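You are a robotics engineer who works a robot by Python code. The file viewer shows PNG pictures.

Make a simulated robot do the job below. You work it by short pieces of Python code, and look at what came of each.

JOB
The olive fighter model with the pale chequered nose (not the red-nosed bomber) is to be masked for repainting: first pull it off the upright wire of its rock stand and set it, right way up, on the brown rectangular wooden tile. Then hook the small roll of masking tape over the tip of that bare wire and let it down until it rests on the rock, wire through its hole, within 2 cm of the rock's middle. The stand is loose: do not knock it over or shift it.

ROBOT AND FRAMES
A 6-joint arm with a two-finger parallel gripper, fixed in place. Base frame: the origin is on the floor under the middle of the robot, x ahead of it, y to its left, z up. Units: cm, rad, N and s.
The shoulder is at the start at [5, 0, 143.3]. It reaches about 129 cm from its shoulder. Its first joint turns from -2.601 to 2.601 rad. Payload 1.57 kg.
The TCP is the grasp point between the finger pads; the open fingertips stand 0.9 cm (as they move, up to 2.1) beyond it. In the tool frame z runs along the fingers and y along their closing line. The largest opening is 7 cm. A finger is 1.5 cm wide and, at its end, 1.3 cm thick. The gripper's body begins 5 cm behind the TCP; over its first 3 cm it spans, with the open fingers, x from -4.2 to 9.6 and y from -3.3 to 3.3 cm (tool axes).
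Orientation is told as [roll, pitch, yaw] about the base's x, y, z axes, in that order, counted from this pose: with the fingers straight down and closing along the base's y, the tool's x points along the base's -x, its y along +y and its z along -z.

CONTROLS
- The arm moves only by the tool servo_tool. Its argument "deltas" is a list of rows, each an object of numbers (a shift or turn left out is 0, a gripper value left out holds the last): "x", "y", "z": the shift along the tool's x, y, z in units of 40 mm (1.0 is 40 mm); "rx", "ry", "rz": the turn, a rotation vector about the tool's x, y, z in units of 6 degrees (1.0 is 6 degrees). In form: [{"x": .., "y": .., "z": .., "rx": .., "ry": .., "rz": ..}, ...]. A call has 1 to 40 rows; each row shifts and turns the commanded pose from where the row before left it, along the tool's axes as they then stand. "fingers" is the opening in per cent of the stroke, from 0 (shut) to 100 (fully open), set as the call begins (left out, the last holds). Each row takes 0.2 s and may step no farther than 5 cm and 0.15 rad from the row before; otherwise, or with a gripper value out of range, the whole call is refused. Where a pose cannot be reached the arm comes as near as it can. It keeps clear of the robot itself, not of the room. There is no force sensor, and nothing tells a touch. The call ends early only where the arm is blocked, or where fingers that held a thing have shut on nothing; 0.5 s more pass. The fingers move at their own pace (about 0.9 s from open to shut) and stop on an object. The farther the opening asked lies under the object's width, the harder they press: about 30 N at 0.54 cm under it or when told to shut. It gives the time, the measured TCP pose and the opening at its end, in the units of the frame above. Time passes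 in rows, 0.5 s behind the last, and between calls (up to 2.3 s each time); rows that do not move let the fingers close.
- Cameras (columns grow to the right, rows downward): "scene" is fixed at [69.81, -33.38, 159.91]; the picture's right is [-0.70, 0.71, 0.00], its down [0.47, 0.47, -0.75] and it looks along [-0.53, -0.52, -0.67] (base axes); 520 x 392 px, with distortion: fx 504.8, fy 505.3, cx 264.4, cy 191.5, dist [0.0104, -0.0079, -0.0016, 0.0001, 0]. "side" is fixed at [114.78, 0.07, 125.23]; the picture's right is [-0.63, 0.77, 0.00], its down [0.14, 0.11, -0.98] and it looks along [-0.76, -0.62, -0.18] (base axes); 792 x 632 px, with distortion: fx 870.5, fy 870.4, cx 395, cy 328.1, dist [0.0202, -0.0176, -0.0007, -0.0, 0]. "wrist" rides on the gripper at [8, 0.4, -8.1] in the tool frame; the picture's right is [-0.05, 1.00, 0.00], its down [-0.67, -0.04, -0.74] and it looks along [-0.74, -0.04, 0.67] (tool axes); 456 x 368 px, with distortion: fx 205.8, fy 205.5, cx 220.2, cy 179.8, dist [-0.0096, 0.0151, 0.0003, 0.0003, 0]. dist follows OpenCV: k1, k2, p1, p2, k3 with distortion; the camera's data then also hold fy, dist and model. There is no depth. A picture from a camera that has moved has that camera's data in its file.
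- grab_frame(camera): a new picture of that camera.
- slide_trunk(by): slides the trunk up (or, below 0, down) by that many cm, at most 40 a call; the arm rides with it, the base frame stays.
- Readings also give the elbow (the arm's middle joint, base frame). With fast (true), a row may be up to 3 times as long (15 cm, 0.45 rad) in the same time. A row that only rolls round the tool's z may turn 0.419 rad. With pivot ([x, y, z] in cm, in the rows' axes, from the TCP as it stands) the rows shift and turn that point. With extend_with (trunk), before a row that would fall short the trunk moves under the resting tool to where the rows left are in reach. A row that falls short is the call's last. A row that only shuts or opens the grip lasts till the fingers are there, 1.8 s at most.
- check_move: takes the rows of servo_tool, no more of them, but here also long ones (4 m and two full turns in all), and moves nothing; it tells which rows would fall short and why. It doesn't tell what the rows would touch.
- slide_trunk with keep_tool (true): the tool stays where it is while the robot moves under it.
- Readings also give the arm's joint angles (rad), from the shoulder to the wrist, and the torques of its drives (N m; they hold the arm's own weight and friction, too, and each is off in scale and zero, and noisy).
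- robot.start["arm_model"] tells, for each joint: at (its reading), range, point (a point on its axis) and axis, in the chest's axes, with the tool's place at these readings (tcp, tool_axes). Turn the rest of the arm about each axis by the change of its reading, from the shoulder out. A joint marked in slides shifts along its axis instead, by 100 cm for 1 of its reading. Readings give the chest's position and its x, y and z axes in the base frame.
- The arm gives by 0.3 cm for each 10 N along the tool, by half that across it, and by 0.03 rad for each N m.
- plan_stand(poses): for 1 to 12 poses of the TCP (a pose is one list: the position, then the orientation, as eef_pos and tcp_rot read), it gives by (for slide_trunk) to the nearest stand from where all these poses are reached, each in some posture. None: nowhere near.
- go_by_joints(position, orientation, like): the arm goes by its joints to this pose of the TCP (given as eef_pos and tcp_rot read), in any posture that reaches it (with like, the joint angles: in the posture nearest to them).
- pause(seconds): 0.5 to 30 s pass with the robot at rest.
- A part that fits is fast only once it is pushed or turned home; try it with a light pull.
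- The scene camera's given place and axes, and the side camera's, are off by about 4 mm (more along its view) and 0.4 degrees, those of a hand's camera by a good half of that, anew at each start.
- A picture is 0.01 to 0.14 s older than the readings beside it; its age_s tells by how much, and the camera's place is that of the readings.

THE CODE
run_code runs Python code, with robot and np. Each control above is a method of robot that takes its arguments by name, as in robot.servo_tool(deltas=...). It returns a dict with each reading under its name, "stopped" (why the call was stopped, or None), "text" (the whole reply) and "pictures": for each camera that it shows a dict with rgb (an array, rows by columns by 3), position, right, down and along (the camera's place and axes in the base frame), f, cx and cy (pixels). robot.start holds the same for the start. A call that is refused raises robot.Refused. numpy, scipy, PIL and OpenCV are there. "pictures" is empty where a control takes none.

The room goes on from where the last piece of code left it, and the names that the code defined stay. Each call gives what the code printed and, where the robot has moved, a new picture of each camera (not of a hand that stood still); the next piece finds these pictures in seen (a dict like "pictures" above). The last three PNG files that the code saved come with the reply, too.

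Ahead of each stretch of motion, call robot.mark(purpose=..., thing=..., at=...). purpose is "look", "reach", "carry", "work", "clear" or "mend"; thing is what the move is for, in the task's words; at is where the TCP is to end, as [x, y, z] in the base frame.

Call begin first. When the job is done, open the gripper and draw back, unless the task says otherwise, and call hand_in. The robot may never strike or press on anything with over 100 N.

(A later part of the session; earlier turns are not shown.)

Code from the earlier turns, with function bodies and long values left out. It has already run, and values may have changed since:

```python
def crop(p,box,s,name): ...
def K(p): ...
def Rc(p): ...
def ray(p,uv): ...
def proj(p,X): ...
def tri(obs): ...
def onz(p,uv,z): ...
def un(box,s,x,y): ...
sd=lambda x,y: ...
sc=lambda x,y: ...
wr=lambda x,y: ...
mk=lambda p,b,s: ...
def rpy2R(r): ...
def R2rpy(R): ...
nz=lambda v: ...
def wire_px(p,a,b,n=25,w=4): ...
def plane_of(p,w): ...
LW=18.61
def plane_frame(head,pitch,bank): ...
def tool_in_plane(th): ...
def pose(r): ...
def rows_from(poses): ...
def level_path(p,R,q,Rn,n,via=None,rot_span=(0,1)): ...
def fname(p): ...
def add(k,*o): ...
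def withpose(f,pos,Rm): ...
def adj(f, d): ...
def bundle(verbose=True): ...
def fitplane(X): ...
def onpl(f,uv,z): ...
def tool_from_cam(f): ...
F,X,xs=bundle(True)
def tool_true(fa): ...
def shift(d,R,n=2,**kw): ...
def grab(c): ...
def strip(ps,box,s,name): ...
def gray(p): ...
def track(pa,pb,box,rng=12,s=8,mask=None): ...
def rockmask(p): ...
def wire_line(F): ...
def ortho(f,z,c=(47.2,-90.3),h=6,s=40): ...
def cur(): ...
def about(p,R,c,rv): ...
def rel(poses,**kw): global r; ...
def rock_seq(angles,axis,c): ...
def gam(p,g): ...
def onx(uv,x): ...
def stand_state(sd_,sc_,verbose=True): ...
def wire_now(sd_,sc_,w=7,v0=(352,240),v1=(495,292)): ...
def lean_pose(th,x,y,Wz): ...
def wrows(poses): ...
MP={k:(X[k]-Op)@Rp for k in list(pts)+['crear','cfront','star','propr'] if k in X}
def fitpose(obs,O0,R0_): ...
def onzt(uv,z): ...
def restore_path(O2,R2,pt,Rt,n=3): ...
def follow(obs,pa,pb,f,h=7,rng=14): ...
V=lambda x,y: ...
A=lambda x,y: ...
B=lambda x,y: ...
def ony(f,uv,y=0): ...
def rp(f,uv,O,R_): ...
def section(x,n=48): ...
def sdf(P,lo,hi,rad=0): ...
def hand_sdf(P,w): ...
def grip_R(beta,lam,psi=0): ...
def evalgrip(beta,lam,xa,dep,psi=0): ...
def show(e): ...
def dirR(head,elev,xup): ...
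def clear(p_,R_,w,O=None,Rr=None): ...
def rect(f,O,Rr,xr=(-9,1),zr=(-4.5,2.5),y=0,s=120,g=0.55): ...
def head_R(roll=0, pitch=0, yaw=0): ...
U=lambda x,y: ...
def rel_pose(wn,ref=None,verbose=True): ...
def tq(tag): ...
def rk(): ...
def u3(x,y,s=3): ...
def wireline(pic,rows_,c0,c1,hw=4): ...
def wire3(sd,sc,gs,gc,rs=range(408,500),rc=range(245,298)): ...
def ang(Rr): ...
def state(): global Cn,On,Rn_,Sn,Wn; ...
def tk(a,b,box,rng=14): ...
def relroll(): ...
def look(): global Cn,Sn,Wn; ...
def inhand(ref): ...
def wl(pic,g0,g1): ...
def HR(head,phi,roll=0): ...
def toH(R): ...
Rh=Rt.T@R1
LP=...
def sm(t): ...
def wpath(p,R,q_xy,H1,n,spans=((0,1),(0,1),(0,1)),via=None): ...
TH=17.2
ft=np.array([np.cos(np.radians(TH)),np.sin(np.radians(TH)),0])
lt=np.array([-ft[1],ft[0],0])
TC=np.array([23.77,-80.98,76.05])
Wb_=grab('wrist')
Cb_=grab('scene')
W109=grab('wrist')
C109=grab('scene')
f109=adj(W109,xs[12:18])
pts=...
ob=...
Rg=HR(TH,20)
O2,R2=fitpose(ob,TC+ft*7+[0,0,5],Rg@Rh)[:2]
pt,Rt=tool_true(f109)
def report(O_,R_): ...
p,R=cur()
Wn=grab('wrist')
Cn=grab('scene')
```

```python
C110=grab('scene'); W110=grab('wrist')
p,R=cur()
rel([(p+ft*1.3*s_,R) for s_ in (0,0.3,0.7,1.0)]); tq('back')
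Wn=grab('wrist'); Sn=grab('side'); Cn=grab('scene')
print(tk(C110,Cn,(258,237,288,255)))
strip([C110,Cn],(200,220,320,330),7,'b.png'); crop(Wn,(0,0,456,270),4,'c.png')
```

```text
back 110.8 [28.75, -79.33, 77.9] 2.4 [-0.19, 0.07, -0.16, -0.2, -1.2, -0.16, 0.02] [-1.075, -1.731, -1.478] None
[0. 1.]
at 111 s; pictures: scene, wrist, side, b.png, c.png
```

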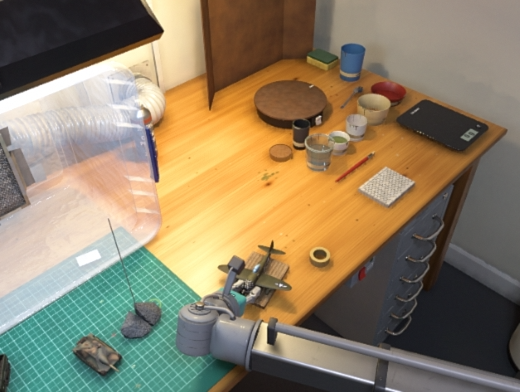

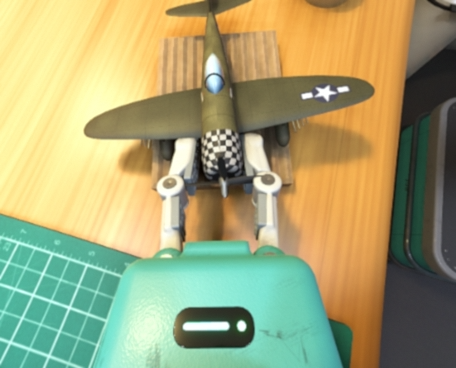

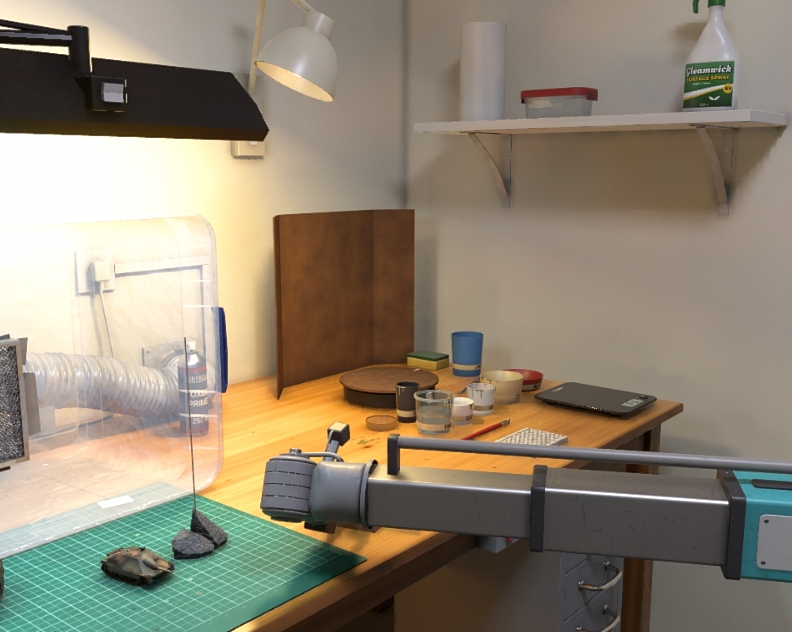

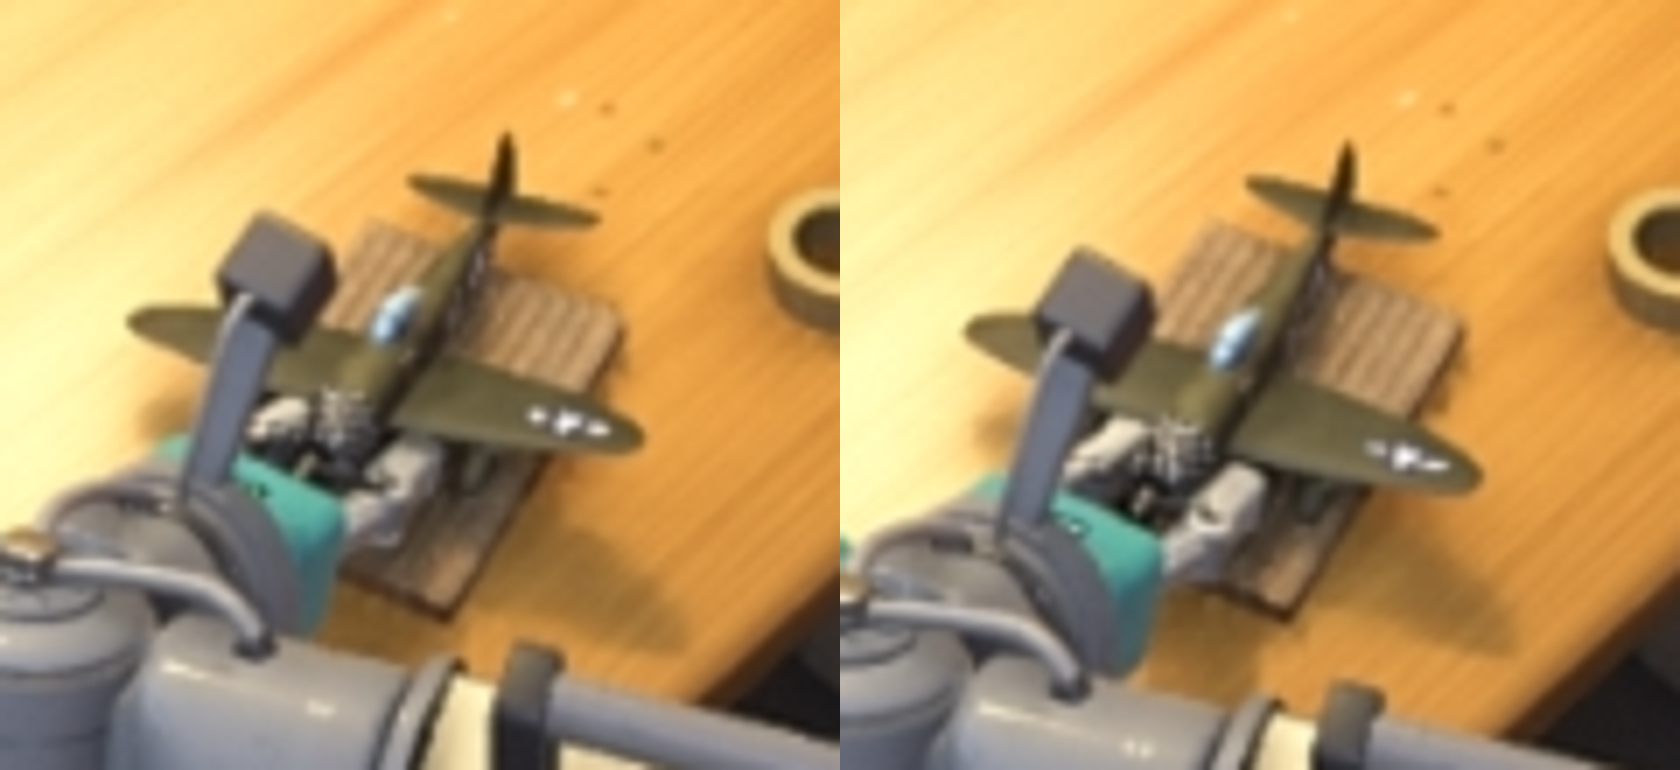

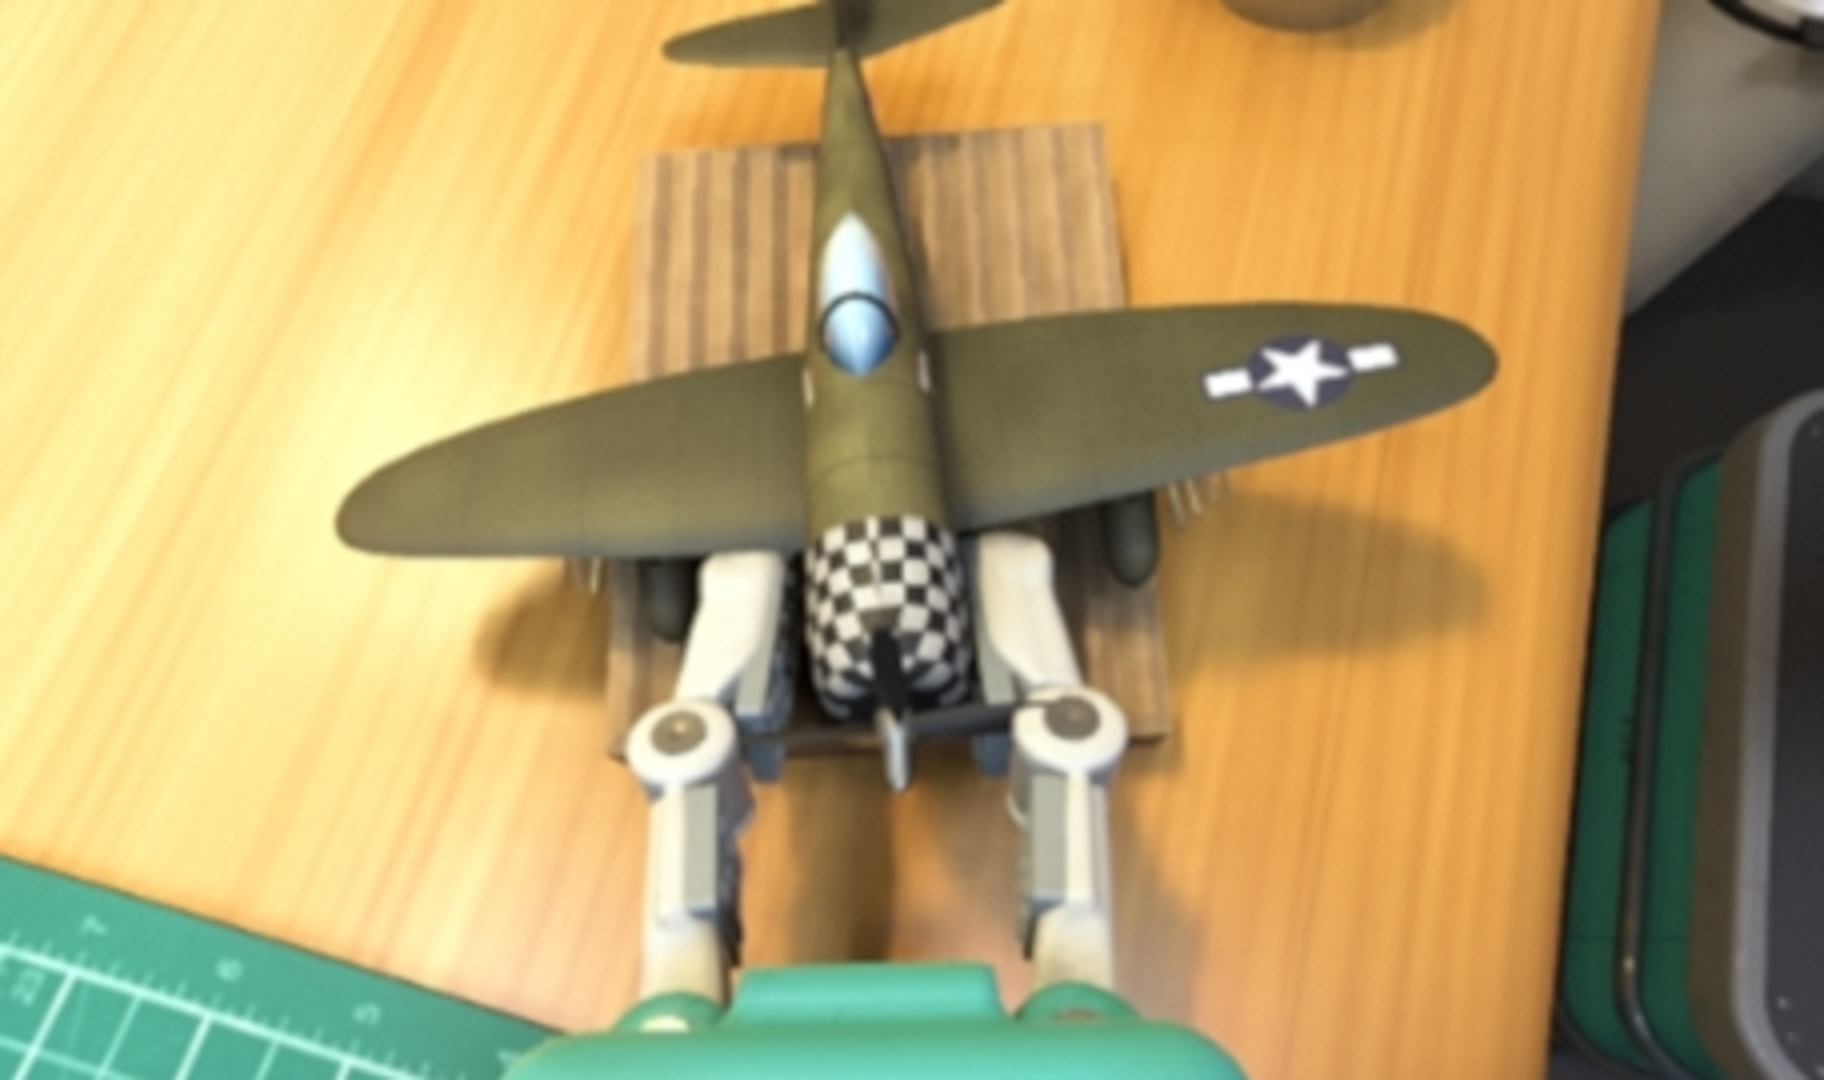

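```python
C111=grab('scene')
p,R=cur()
rel([(p+ft*4.0*s_,R) for s_ in (0,0.12,0.32,0.58,0.84,1.0)]); tq('back')
Wn=grab('wrist'); Sn=grab('side'); Cn=grab('scene')
print(tk(C111,Cn,(258,237,288,255)))
strip([C111,Cn],(200,220,320,330),7,'b.png'); crop(Wn,(0,0,456,270),4,'c.png')
```

```text
back 112.2 [32.6, -78.23, 77.85] 2.4 [0.1, 0.07, 0.0, 0.07, -1.14, -0.21, 0.03] [-1.072, -1.772, -1.457] None
[-8.75  12.375]
at 112 s; pictures: scene, wrist, side, b.png, c.png
```

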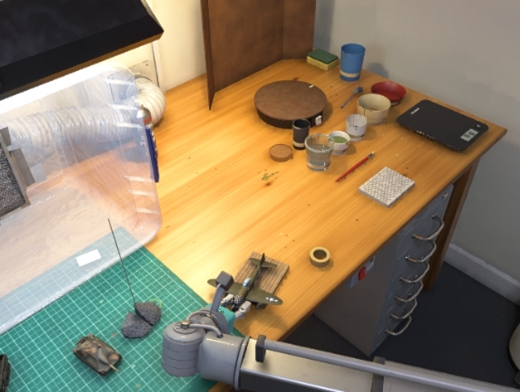

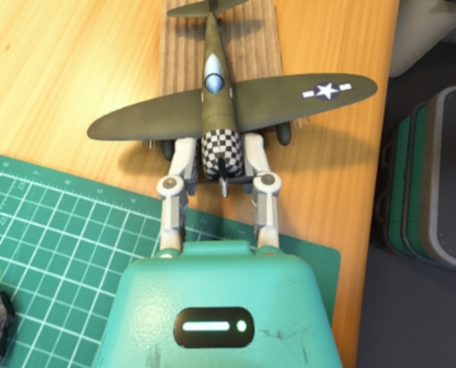

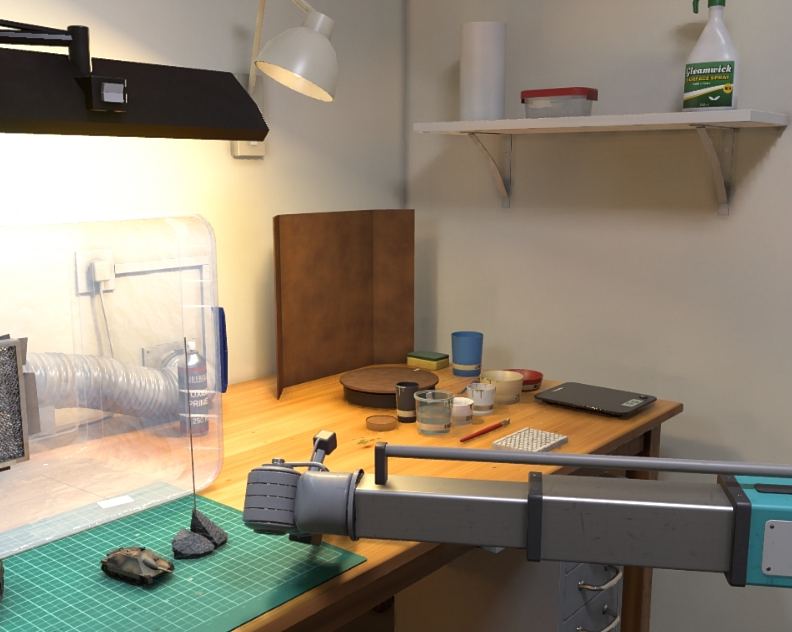

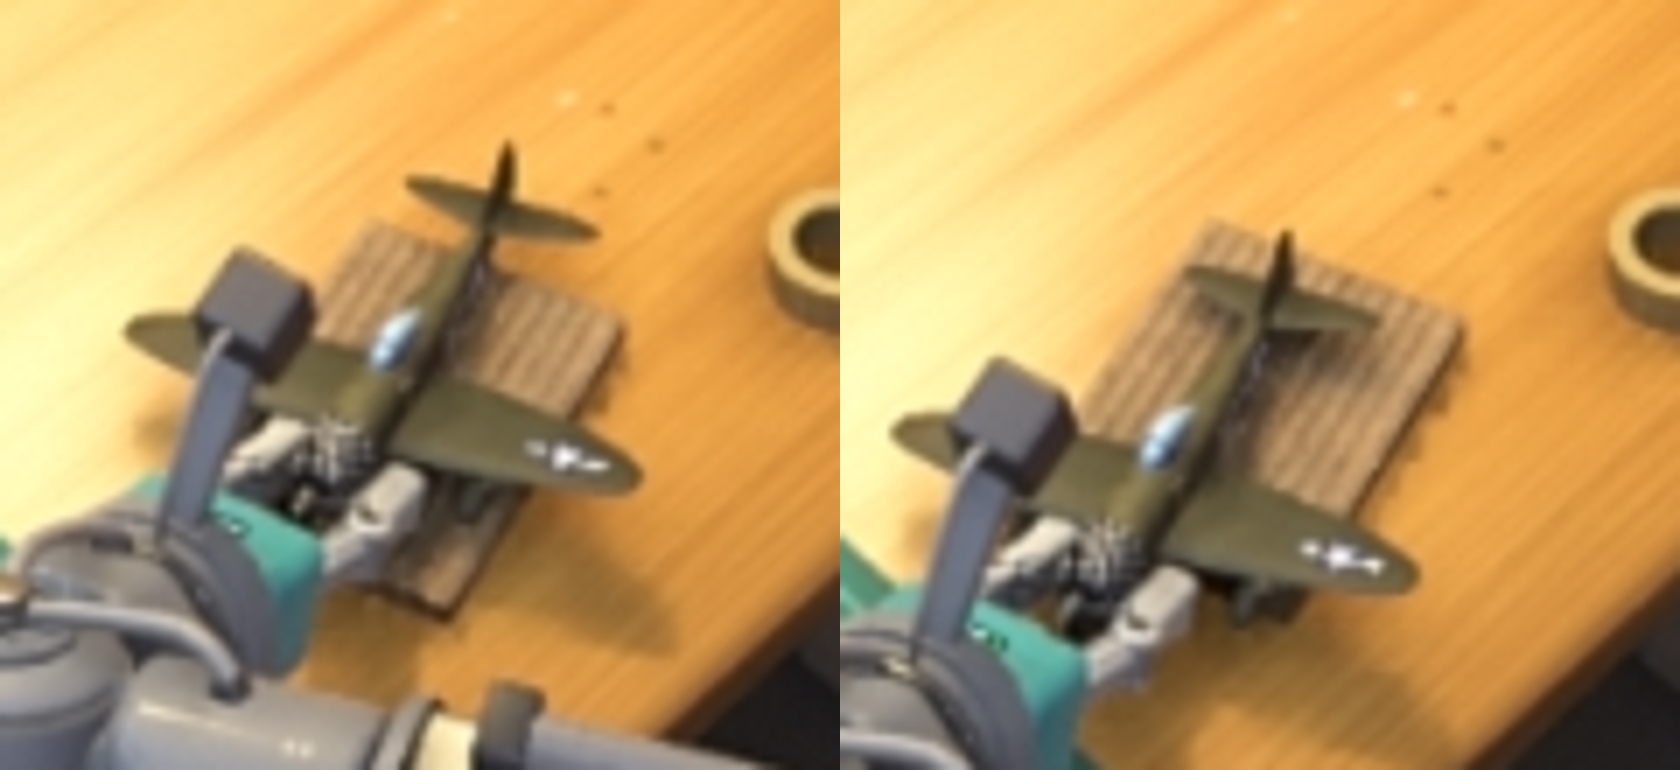

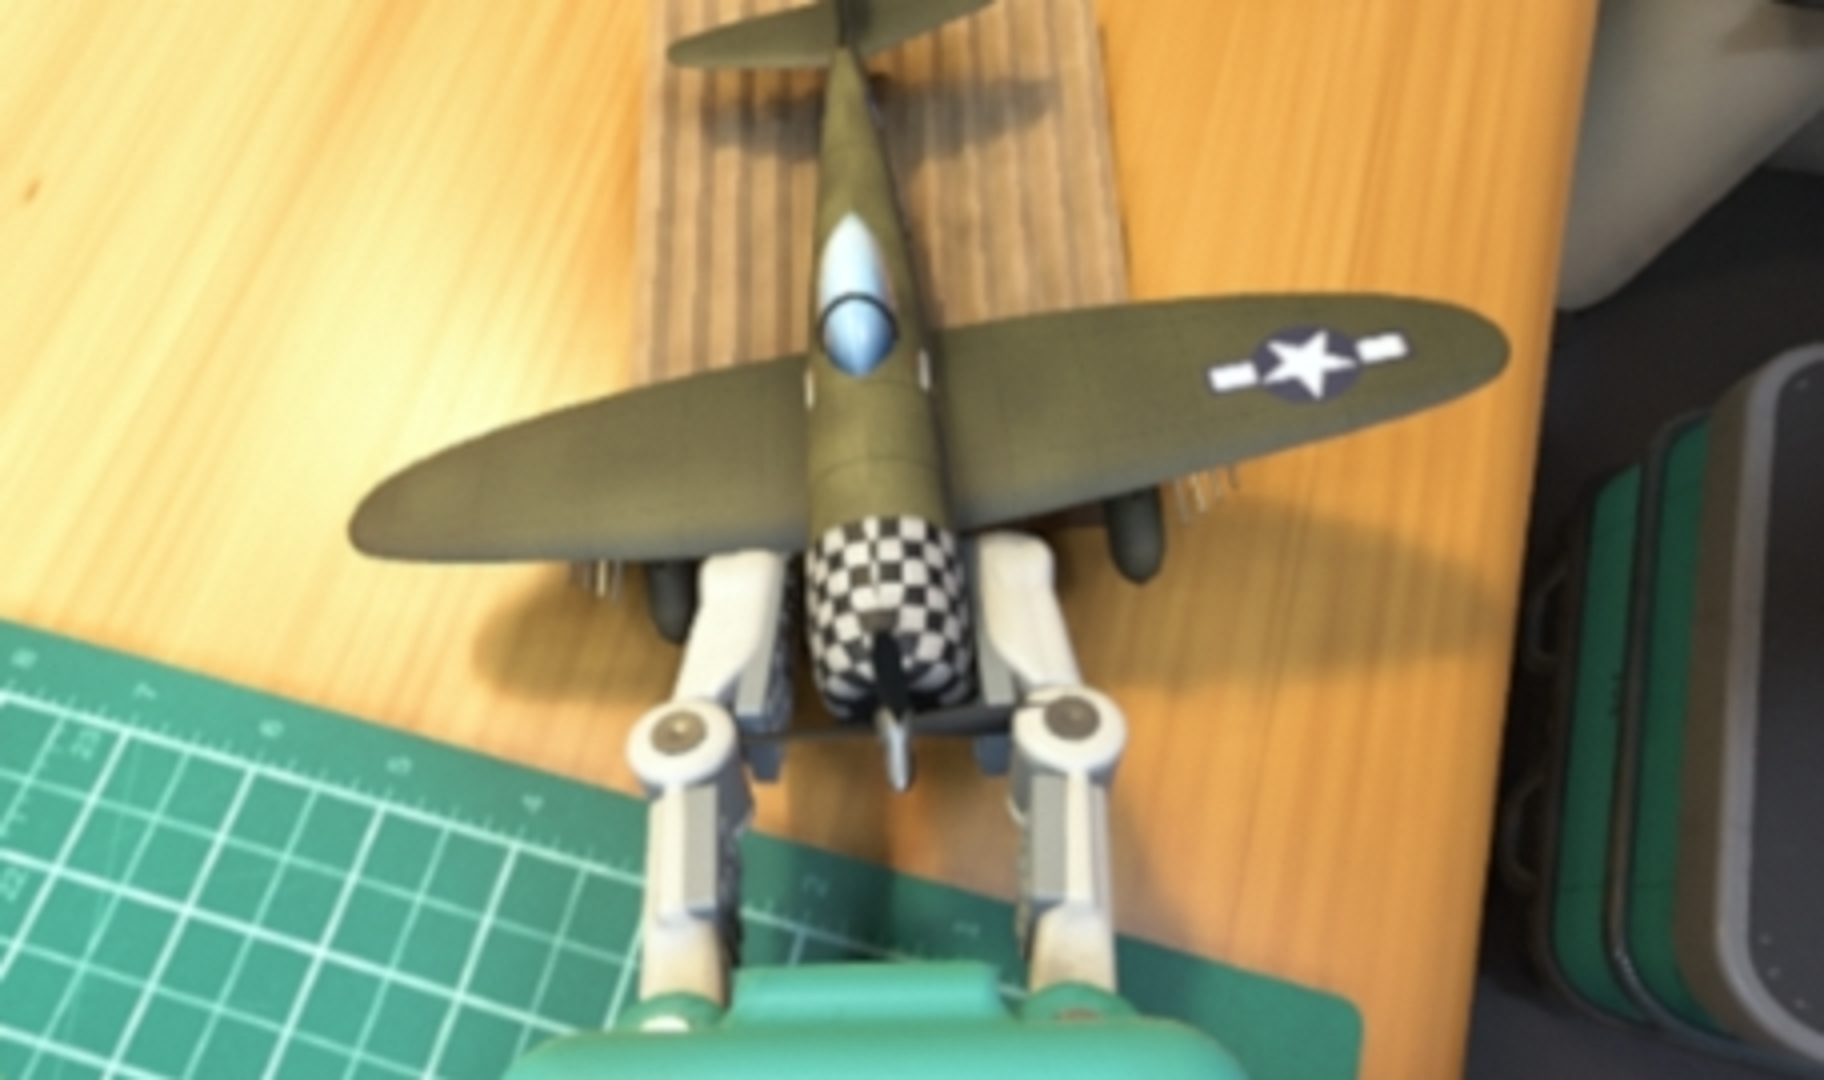

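```python
W112=grab('wrist'); C112=grab('scene'); S112=grab('side'); f112=adj(W112,xs[12:18])
pts={'rtip':(349,530),'ltip':(1509,350),'rstab':(667,55),'star':(1307,362),'proptop':(883,628),'spinner':(899,790),'cfront':(861,377),'crear':(851,212)}
ob=[(k,f112,u3(*v,s=4)) for k,v in pts.items()]
ob2=ob+[(k,F['scene'],un((200,220),7,v[0]-840,v[1])) for k,v in {'rtip':(892,429),'ltip':(1420,578),'fin':(1287,230),'rstab':(1185,272),'lstab':(1379,321),'star':(1341,555)}.items()]
pt,Rt=tool_true(f112)
for o_ in (ob,ob2):
    O3,R3=fitpose(o_,O2+ft*4,R2)[:2]
    print([(k,list(np.round((np.array(uv)-proj(c,O3+R3@MP[k])).ravel(),1).tolist())) for k,c,uv in o_])
    report(O3,R3)
crop(gam(W112,0.7) if False else W112,(150,115,300,215),11,'c.png'); crop(C112,(200,250,300,325),14,'b.png')
```

```text
rms 4.97
[('rtip', [1.2, 2.1]), ('ltip', [0.5, 3.0]), ('rstab', [-0.0, -0.3]), ('star', [-0.4, -0.2]), ('proptop', [19.0, -1.5]), ('spinner', [-1.9, 3.4]), ('cfront', [-0.7, -1.1]), ('crear', [-0.7, -0.6])]
bank,pitch,head [ 4.93  8.03 20.05]
   rudder [-3.55 -0.32  0.58] tool [ 4.93 -0.3  11.76]
   twheel [-0.98 -0.12  0.19] tool [ 3.37 -0.11  9.67]
   lstab [-3.43  2.93  1.46] tool [ 5.67  2.94 11.23]
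   rstab [-3.03 -3.63  0.89] tool [ 4.94 -3.62 11.16]
   ltip [5.22 8.39 2.71] tool [2.73 8.38 2.98]
   rtip [ 6.24 -8.12  1.28] tool [ 0.9  -8.12  2.82]
   lbomb [5.55 3.87 0.55] tool [0.64 3.87 3.72]
   rbomb [ 5.99 -3.29 -0.07] tool [-0.15 -3.28  3.65]
   lTE [3.64 3.07 1.43] tool [2.31 3.07 5.  ]
   le [7.41 0.28 1.53] tool [0.61 0.28 1.64]
   com [5.12 0.09 2.06] tool [2.16 0.09 3.41]
   spinner [11.01  0.36  3.19] tool [ 0.39  0.34 -2.33]
   propbot [10.63  1.18  0.74] tool [-1.59  1.18 -0.84]
   propr [10.56 -2.03  2.33] tool [-0.18 -2.04 -1.52]
   collar [4.97 0.24 0.23] tool [0.61 0.25 4.4 ]
   tank [7.46 0.38 0.43] tool [-0.38  0.38  2.11]
rms 3.85
[('rtip', [1.0, 1.5]), ('ltip', [0.3, 3.6]), ('rstab', [0.5, -0.2]), ('star', [-0.3, 0.2]), ('proptop', [19.3, -2.2]), ('spinner', [-1.8, 3.2]), ('cfront', [-0.4, -1.3]), ('crear', [-0.3, -0.6]), ('rtip', [-0.6, 0.3]), ('ltip', [-0.2, -1.2]), ('fin', [-0.4, -0.6]), ('rstab', [-0.1, -0.2]), ('lstab', [-0.6, -1.2]), ('star', [-0.3, -0.6])]
bank,pitch,head [ 5.17  7.84 20.16]
   rudder [-3.55 -0.35  0.61] tool [ 4.96 -0.33 11.74]
   twheel [-0.98 -0.15  0.21] tool [ 3.4  -0.13  9.66]
   lstab [-3.44  2.9   1.51] tool [ 5.71  2.91 11.21]
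   rstab [-3.02 -3.66  0.91] tool [ 4.95 -3.65 11.14]
   ltip [5.21 8.37 2.74] tool [2.76 8.36 2.98]
   rtip [ 6.27 -8.12  1.25] tool [ 0.86 -8.13  2.81]
   lbomb [5.54 3.86 0.57] tool [0.66 3.87 3.72]
   rbomb [ 6.   -3.29 -0.08] tool [-0.16 -3.28  3.65]
   lTE [3.64 3.06 1.45] tool [2.33 3.06 4.99]
   le [7.41 0.27 1.52] tool [0.61 0.27 1.64]
   com [5.12 0.08 2.06] tool [2.16 0.07 3.4 ]
   spinner [11.02  0.36  3.18] tool [ 0.37  0.34 -2.33]
   propbot [10.63  1.19  0.73] tool [-1.59  1.18 -0.83]
   propr [10.58 -2.03  2.3 ] tool [-0.2  -2.04 -1.52]
   collar [4.97 0.24 0.23] tool [0.62 0.24 4.39]
   tank [7.46 0.38 0.42] tool [-0.38  0.38  2.11]
at 112 s; pictures: c.png, b.png
```

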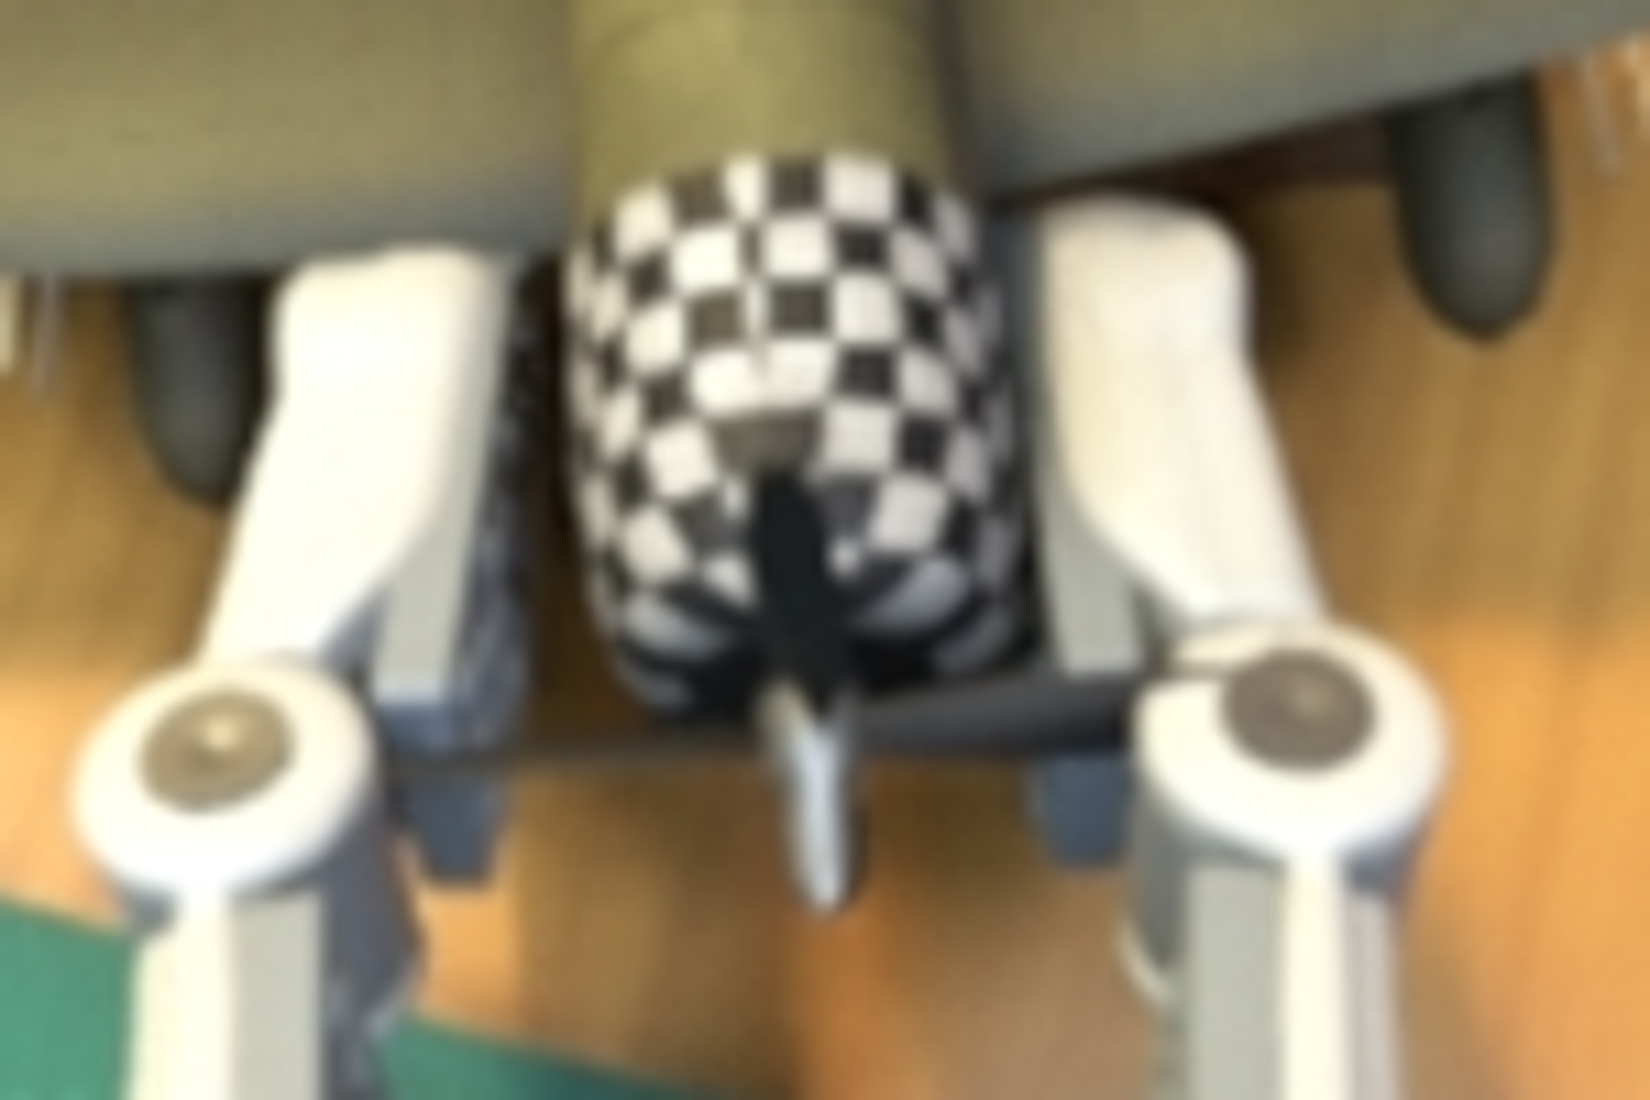

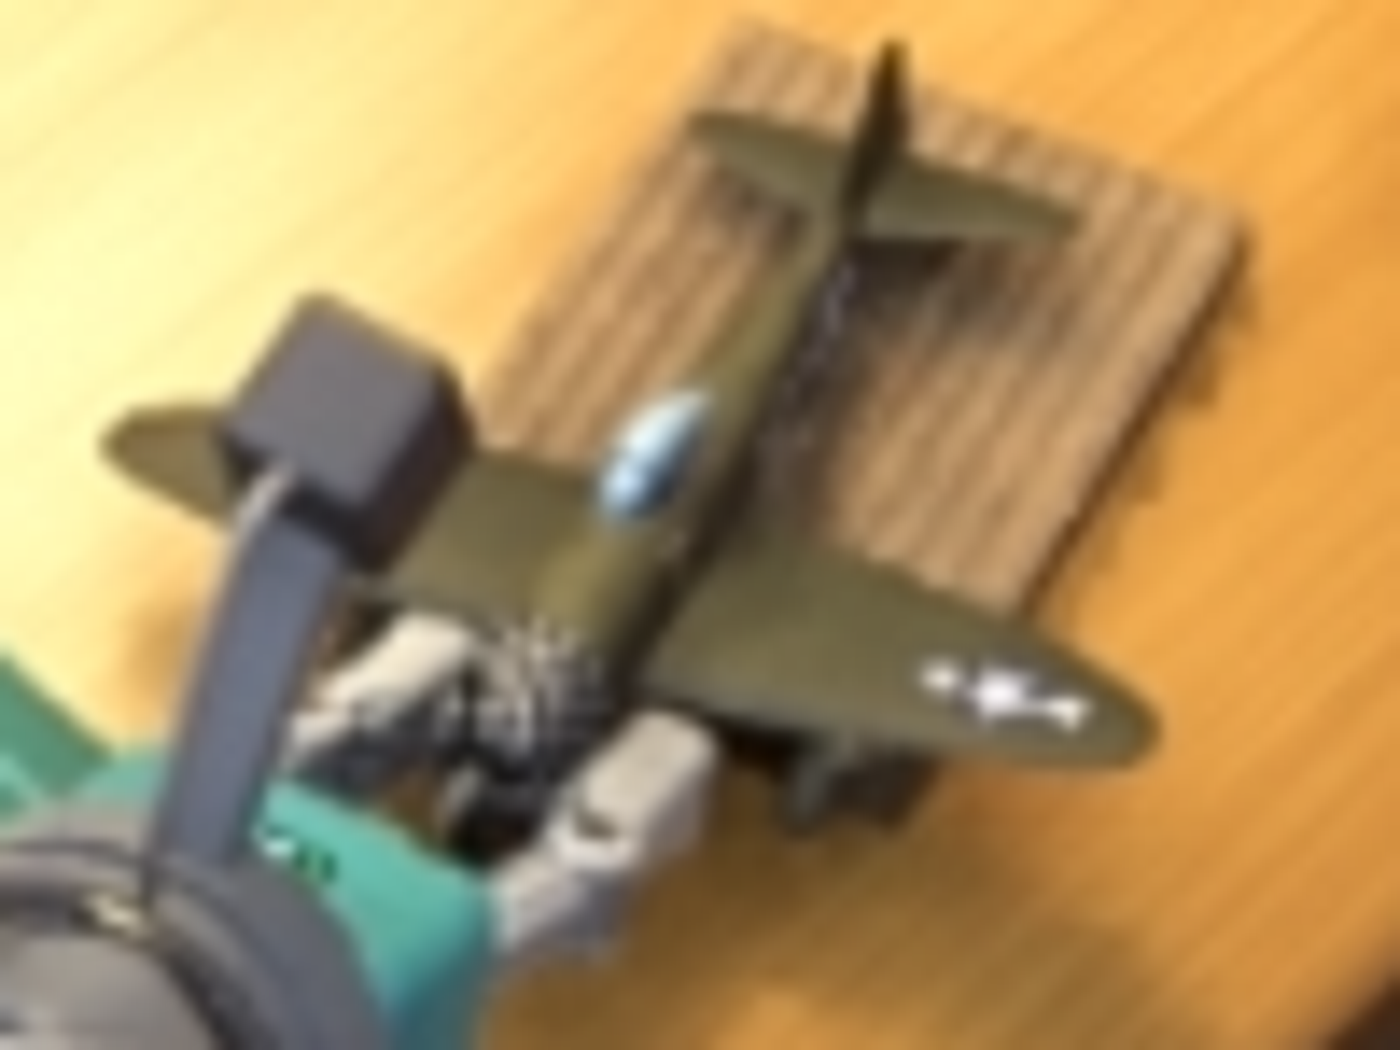

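```python
p,R=cur(); wc=p-LW*R[:,2]
robot.mark(purpose='mend',thing='olive fighter model on the brown wooden tile',at=[float(v) for v in p-ft*3.7+lt*0.1])
r=robot.servo_tool(deltas=[{'x':0}],fingers=25); tq('grip nose')
Wn=grab('wrist'); Cn=grab('scene')
strip([W112,Wn],(70,0,390,220),3,'c.png'); strip([C112,Cn],(200,240,320,330),7,'b.png')
```

```text
grip nose 113.3 [32.6, -78.24, 77.83] 2.47 [0.46, 0.1, 0.01, 0.18, -1.14, -0.11, 0.0] [-1.07, -1.772, -1.456] None
at 114 s; pictures: scene, wrist, side, c.png, b.png
```

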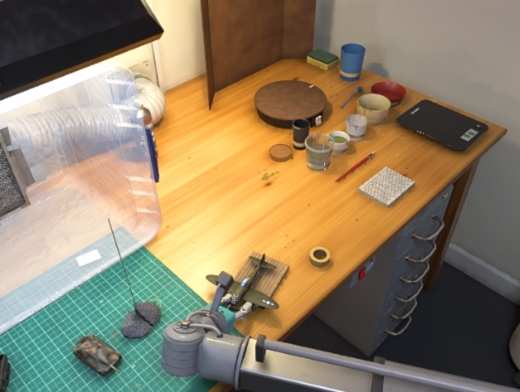

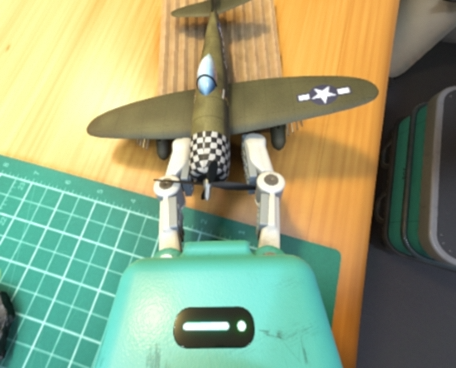

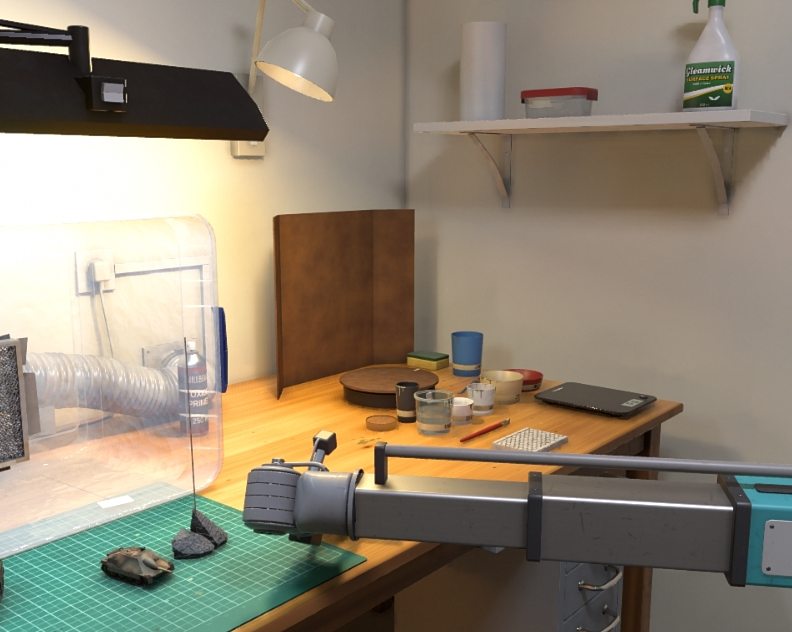

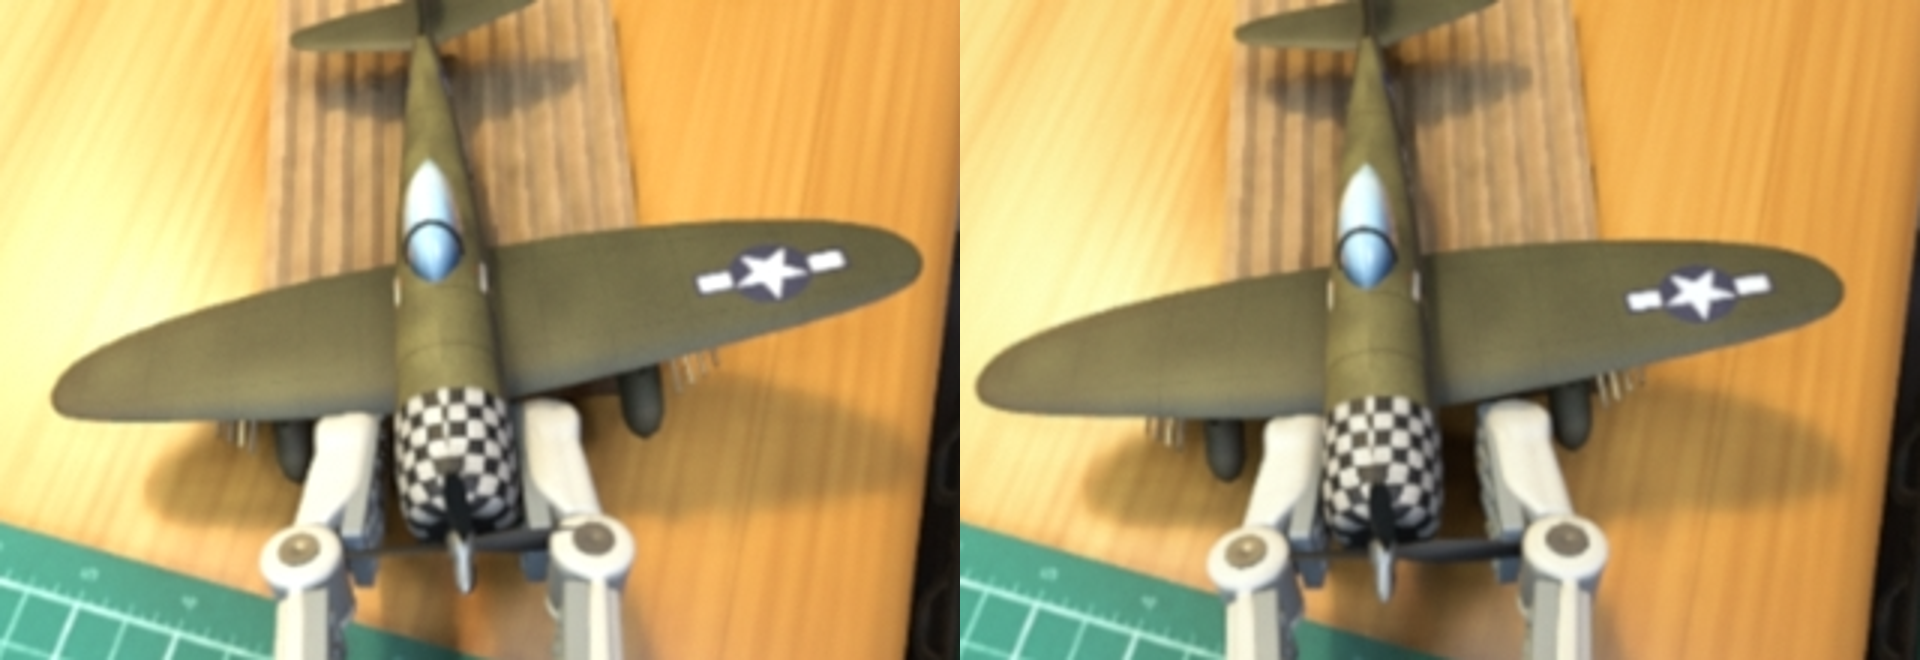

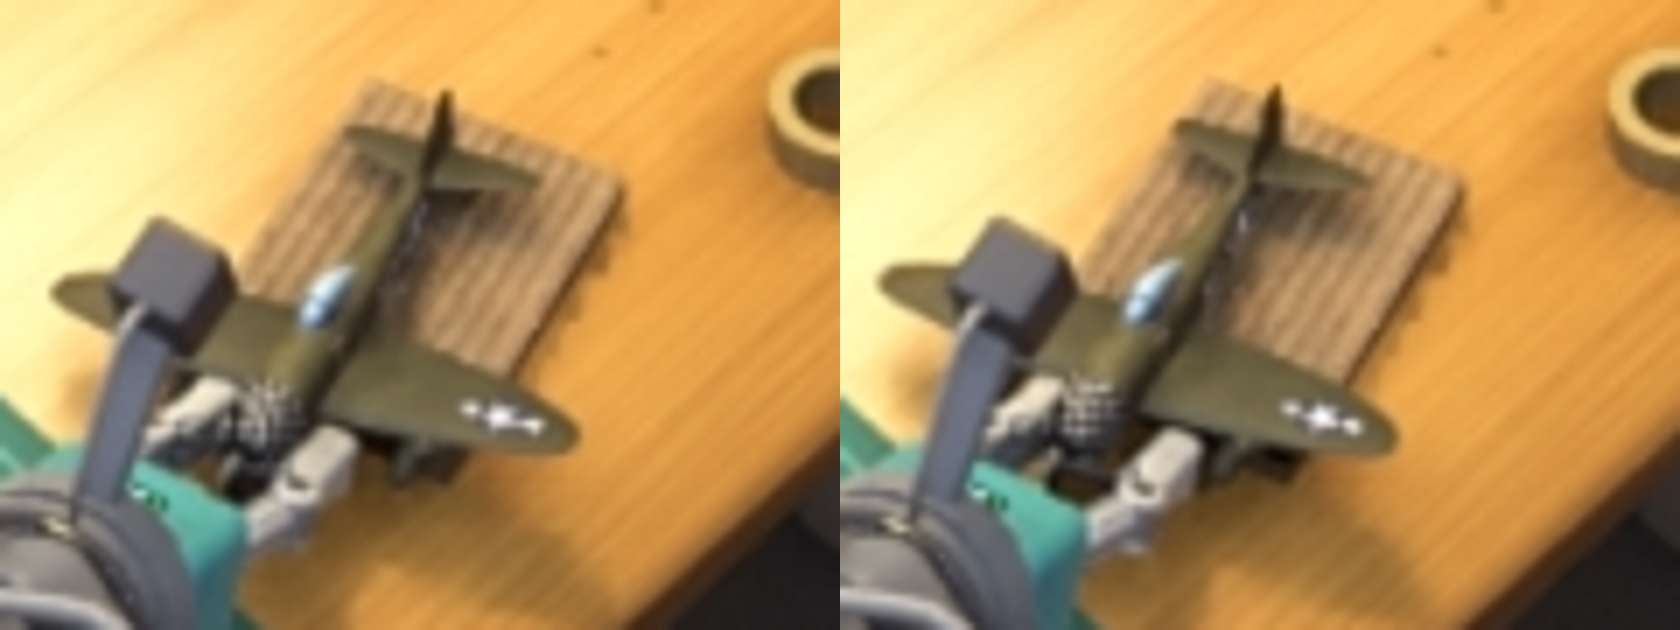

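```python
print(r['text'])
g_=robot.grab_frame(camera='wrist'); print({k:v for k,v in g_.items() if k not in ('pictures',)})
W114=g_['pictures']['wrist']; C114=grab('scene')
strip([W112,Wn,seen['wrist'],W114],(140,100,300,260),3,'c.png'); strip([Cn,C114],(200,240,320,330),7,'b.png')
```

```text
t: 113.3
eef_pos: [32.6, -78.24, 77.83]
tcp_rot: [-0.01, 1.081, 0.293]
width: 2.47
joint angles: [1.038, 0.0, 0.194, 0.178, -1.07, -1.772, -1.456]
joint torques: [0.46, 0.1, 0.01, 0.18, -1.14, -0.11, 0.0]
elbow: [43.23, -64.67, 86.89]
joints allow a turn about the tool's z of: [4.363, -1.396]
trunk travel left (down, up): [-36.1, 60.9]
chest position: [-0.02, -0.07, 86.53]
chest axes: [[1.0, 0.0, 0.0], [0.0, 1.0, 0.0001], [0.0, -0.0001, 1.0]]
{'stopped': None, 'text': 'taken', 'taken': ''}
at 114 s; pictures: c.png, b.png
```

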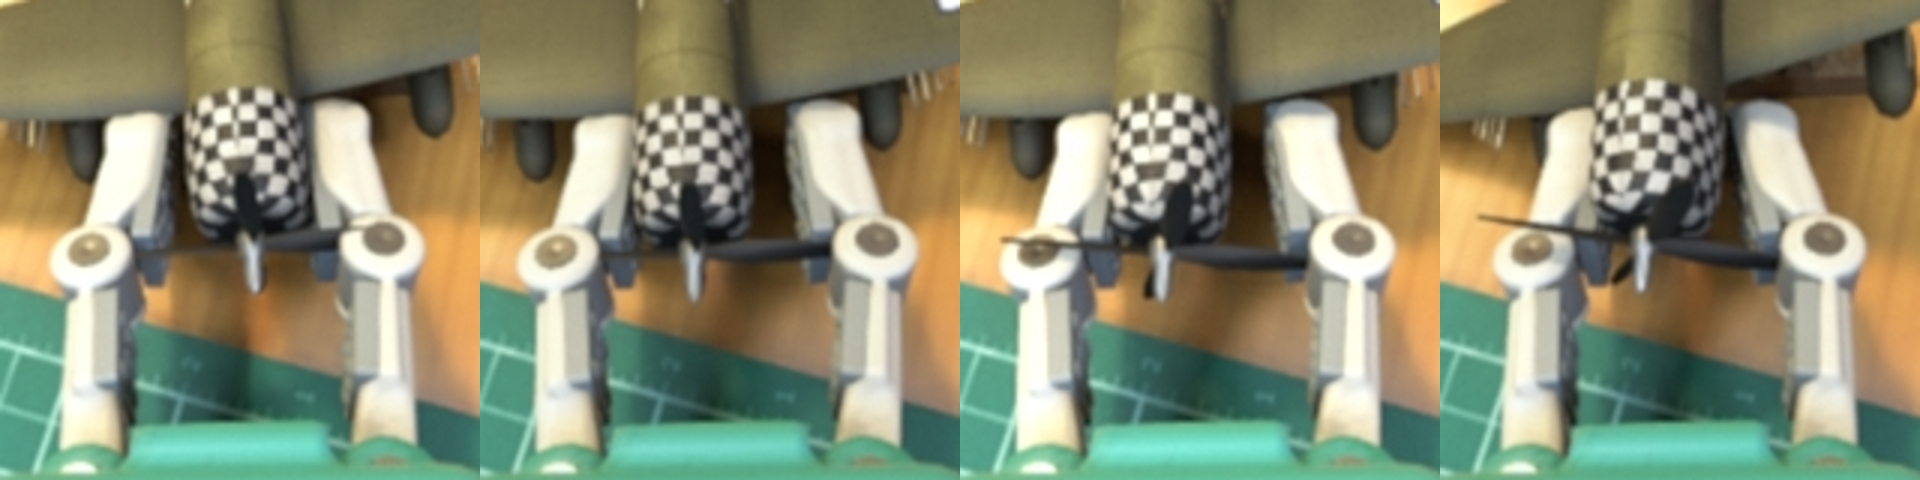

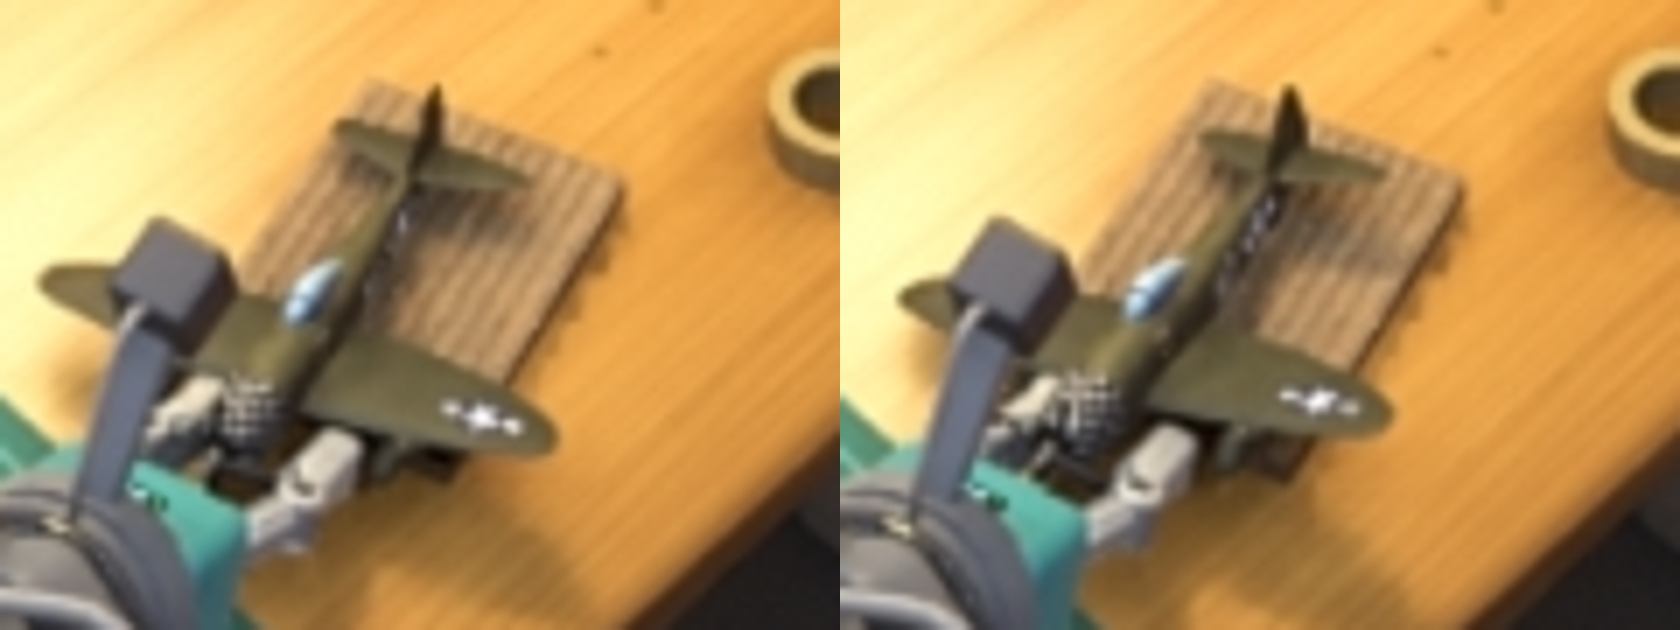

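```python
crop(W114,(0,0,456,270),4,'c.png'); crop(W114,(150,115,300,215),11,'a.png')
```

```text
at 114 s; pictures: c.png, a.png
```

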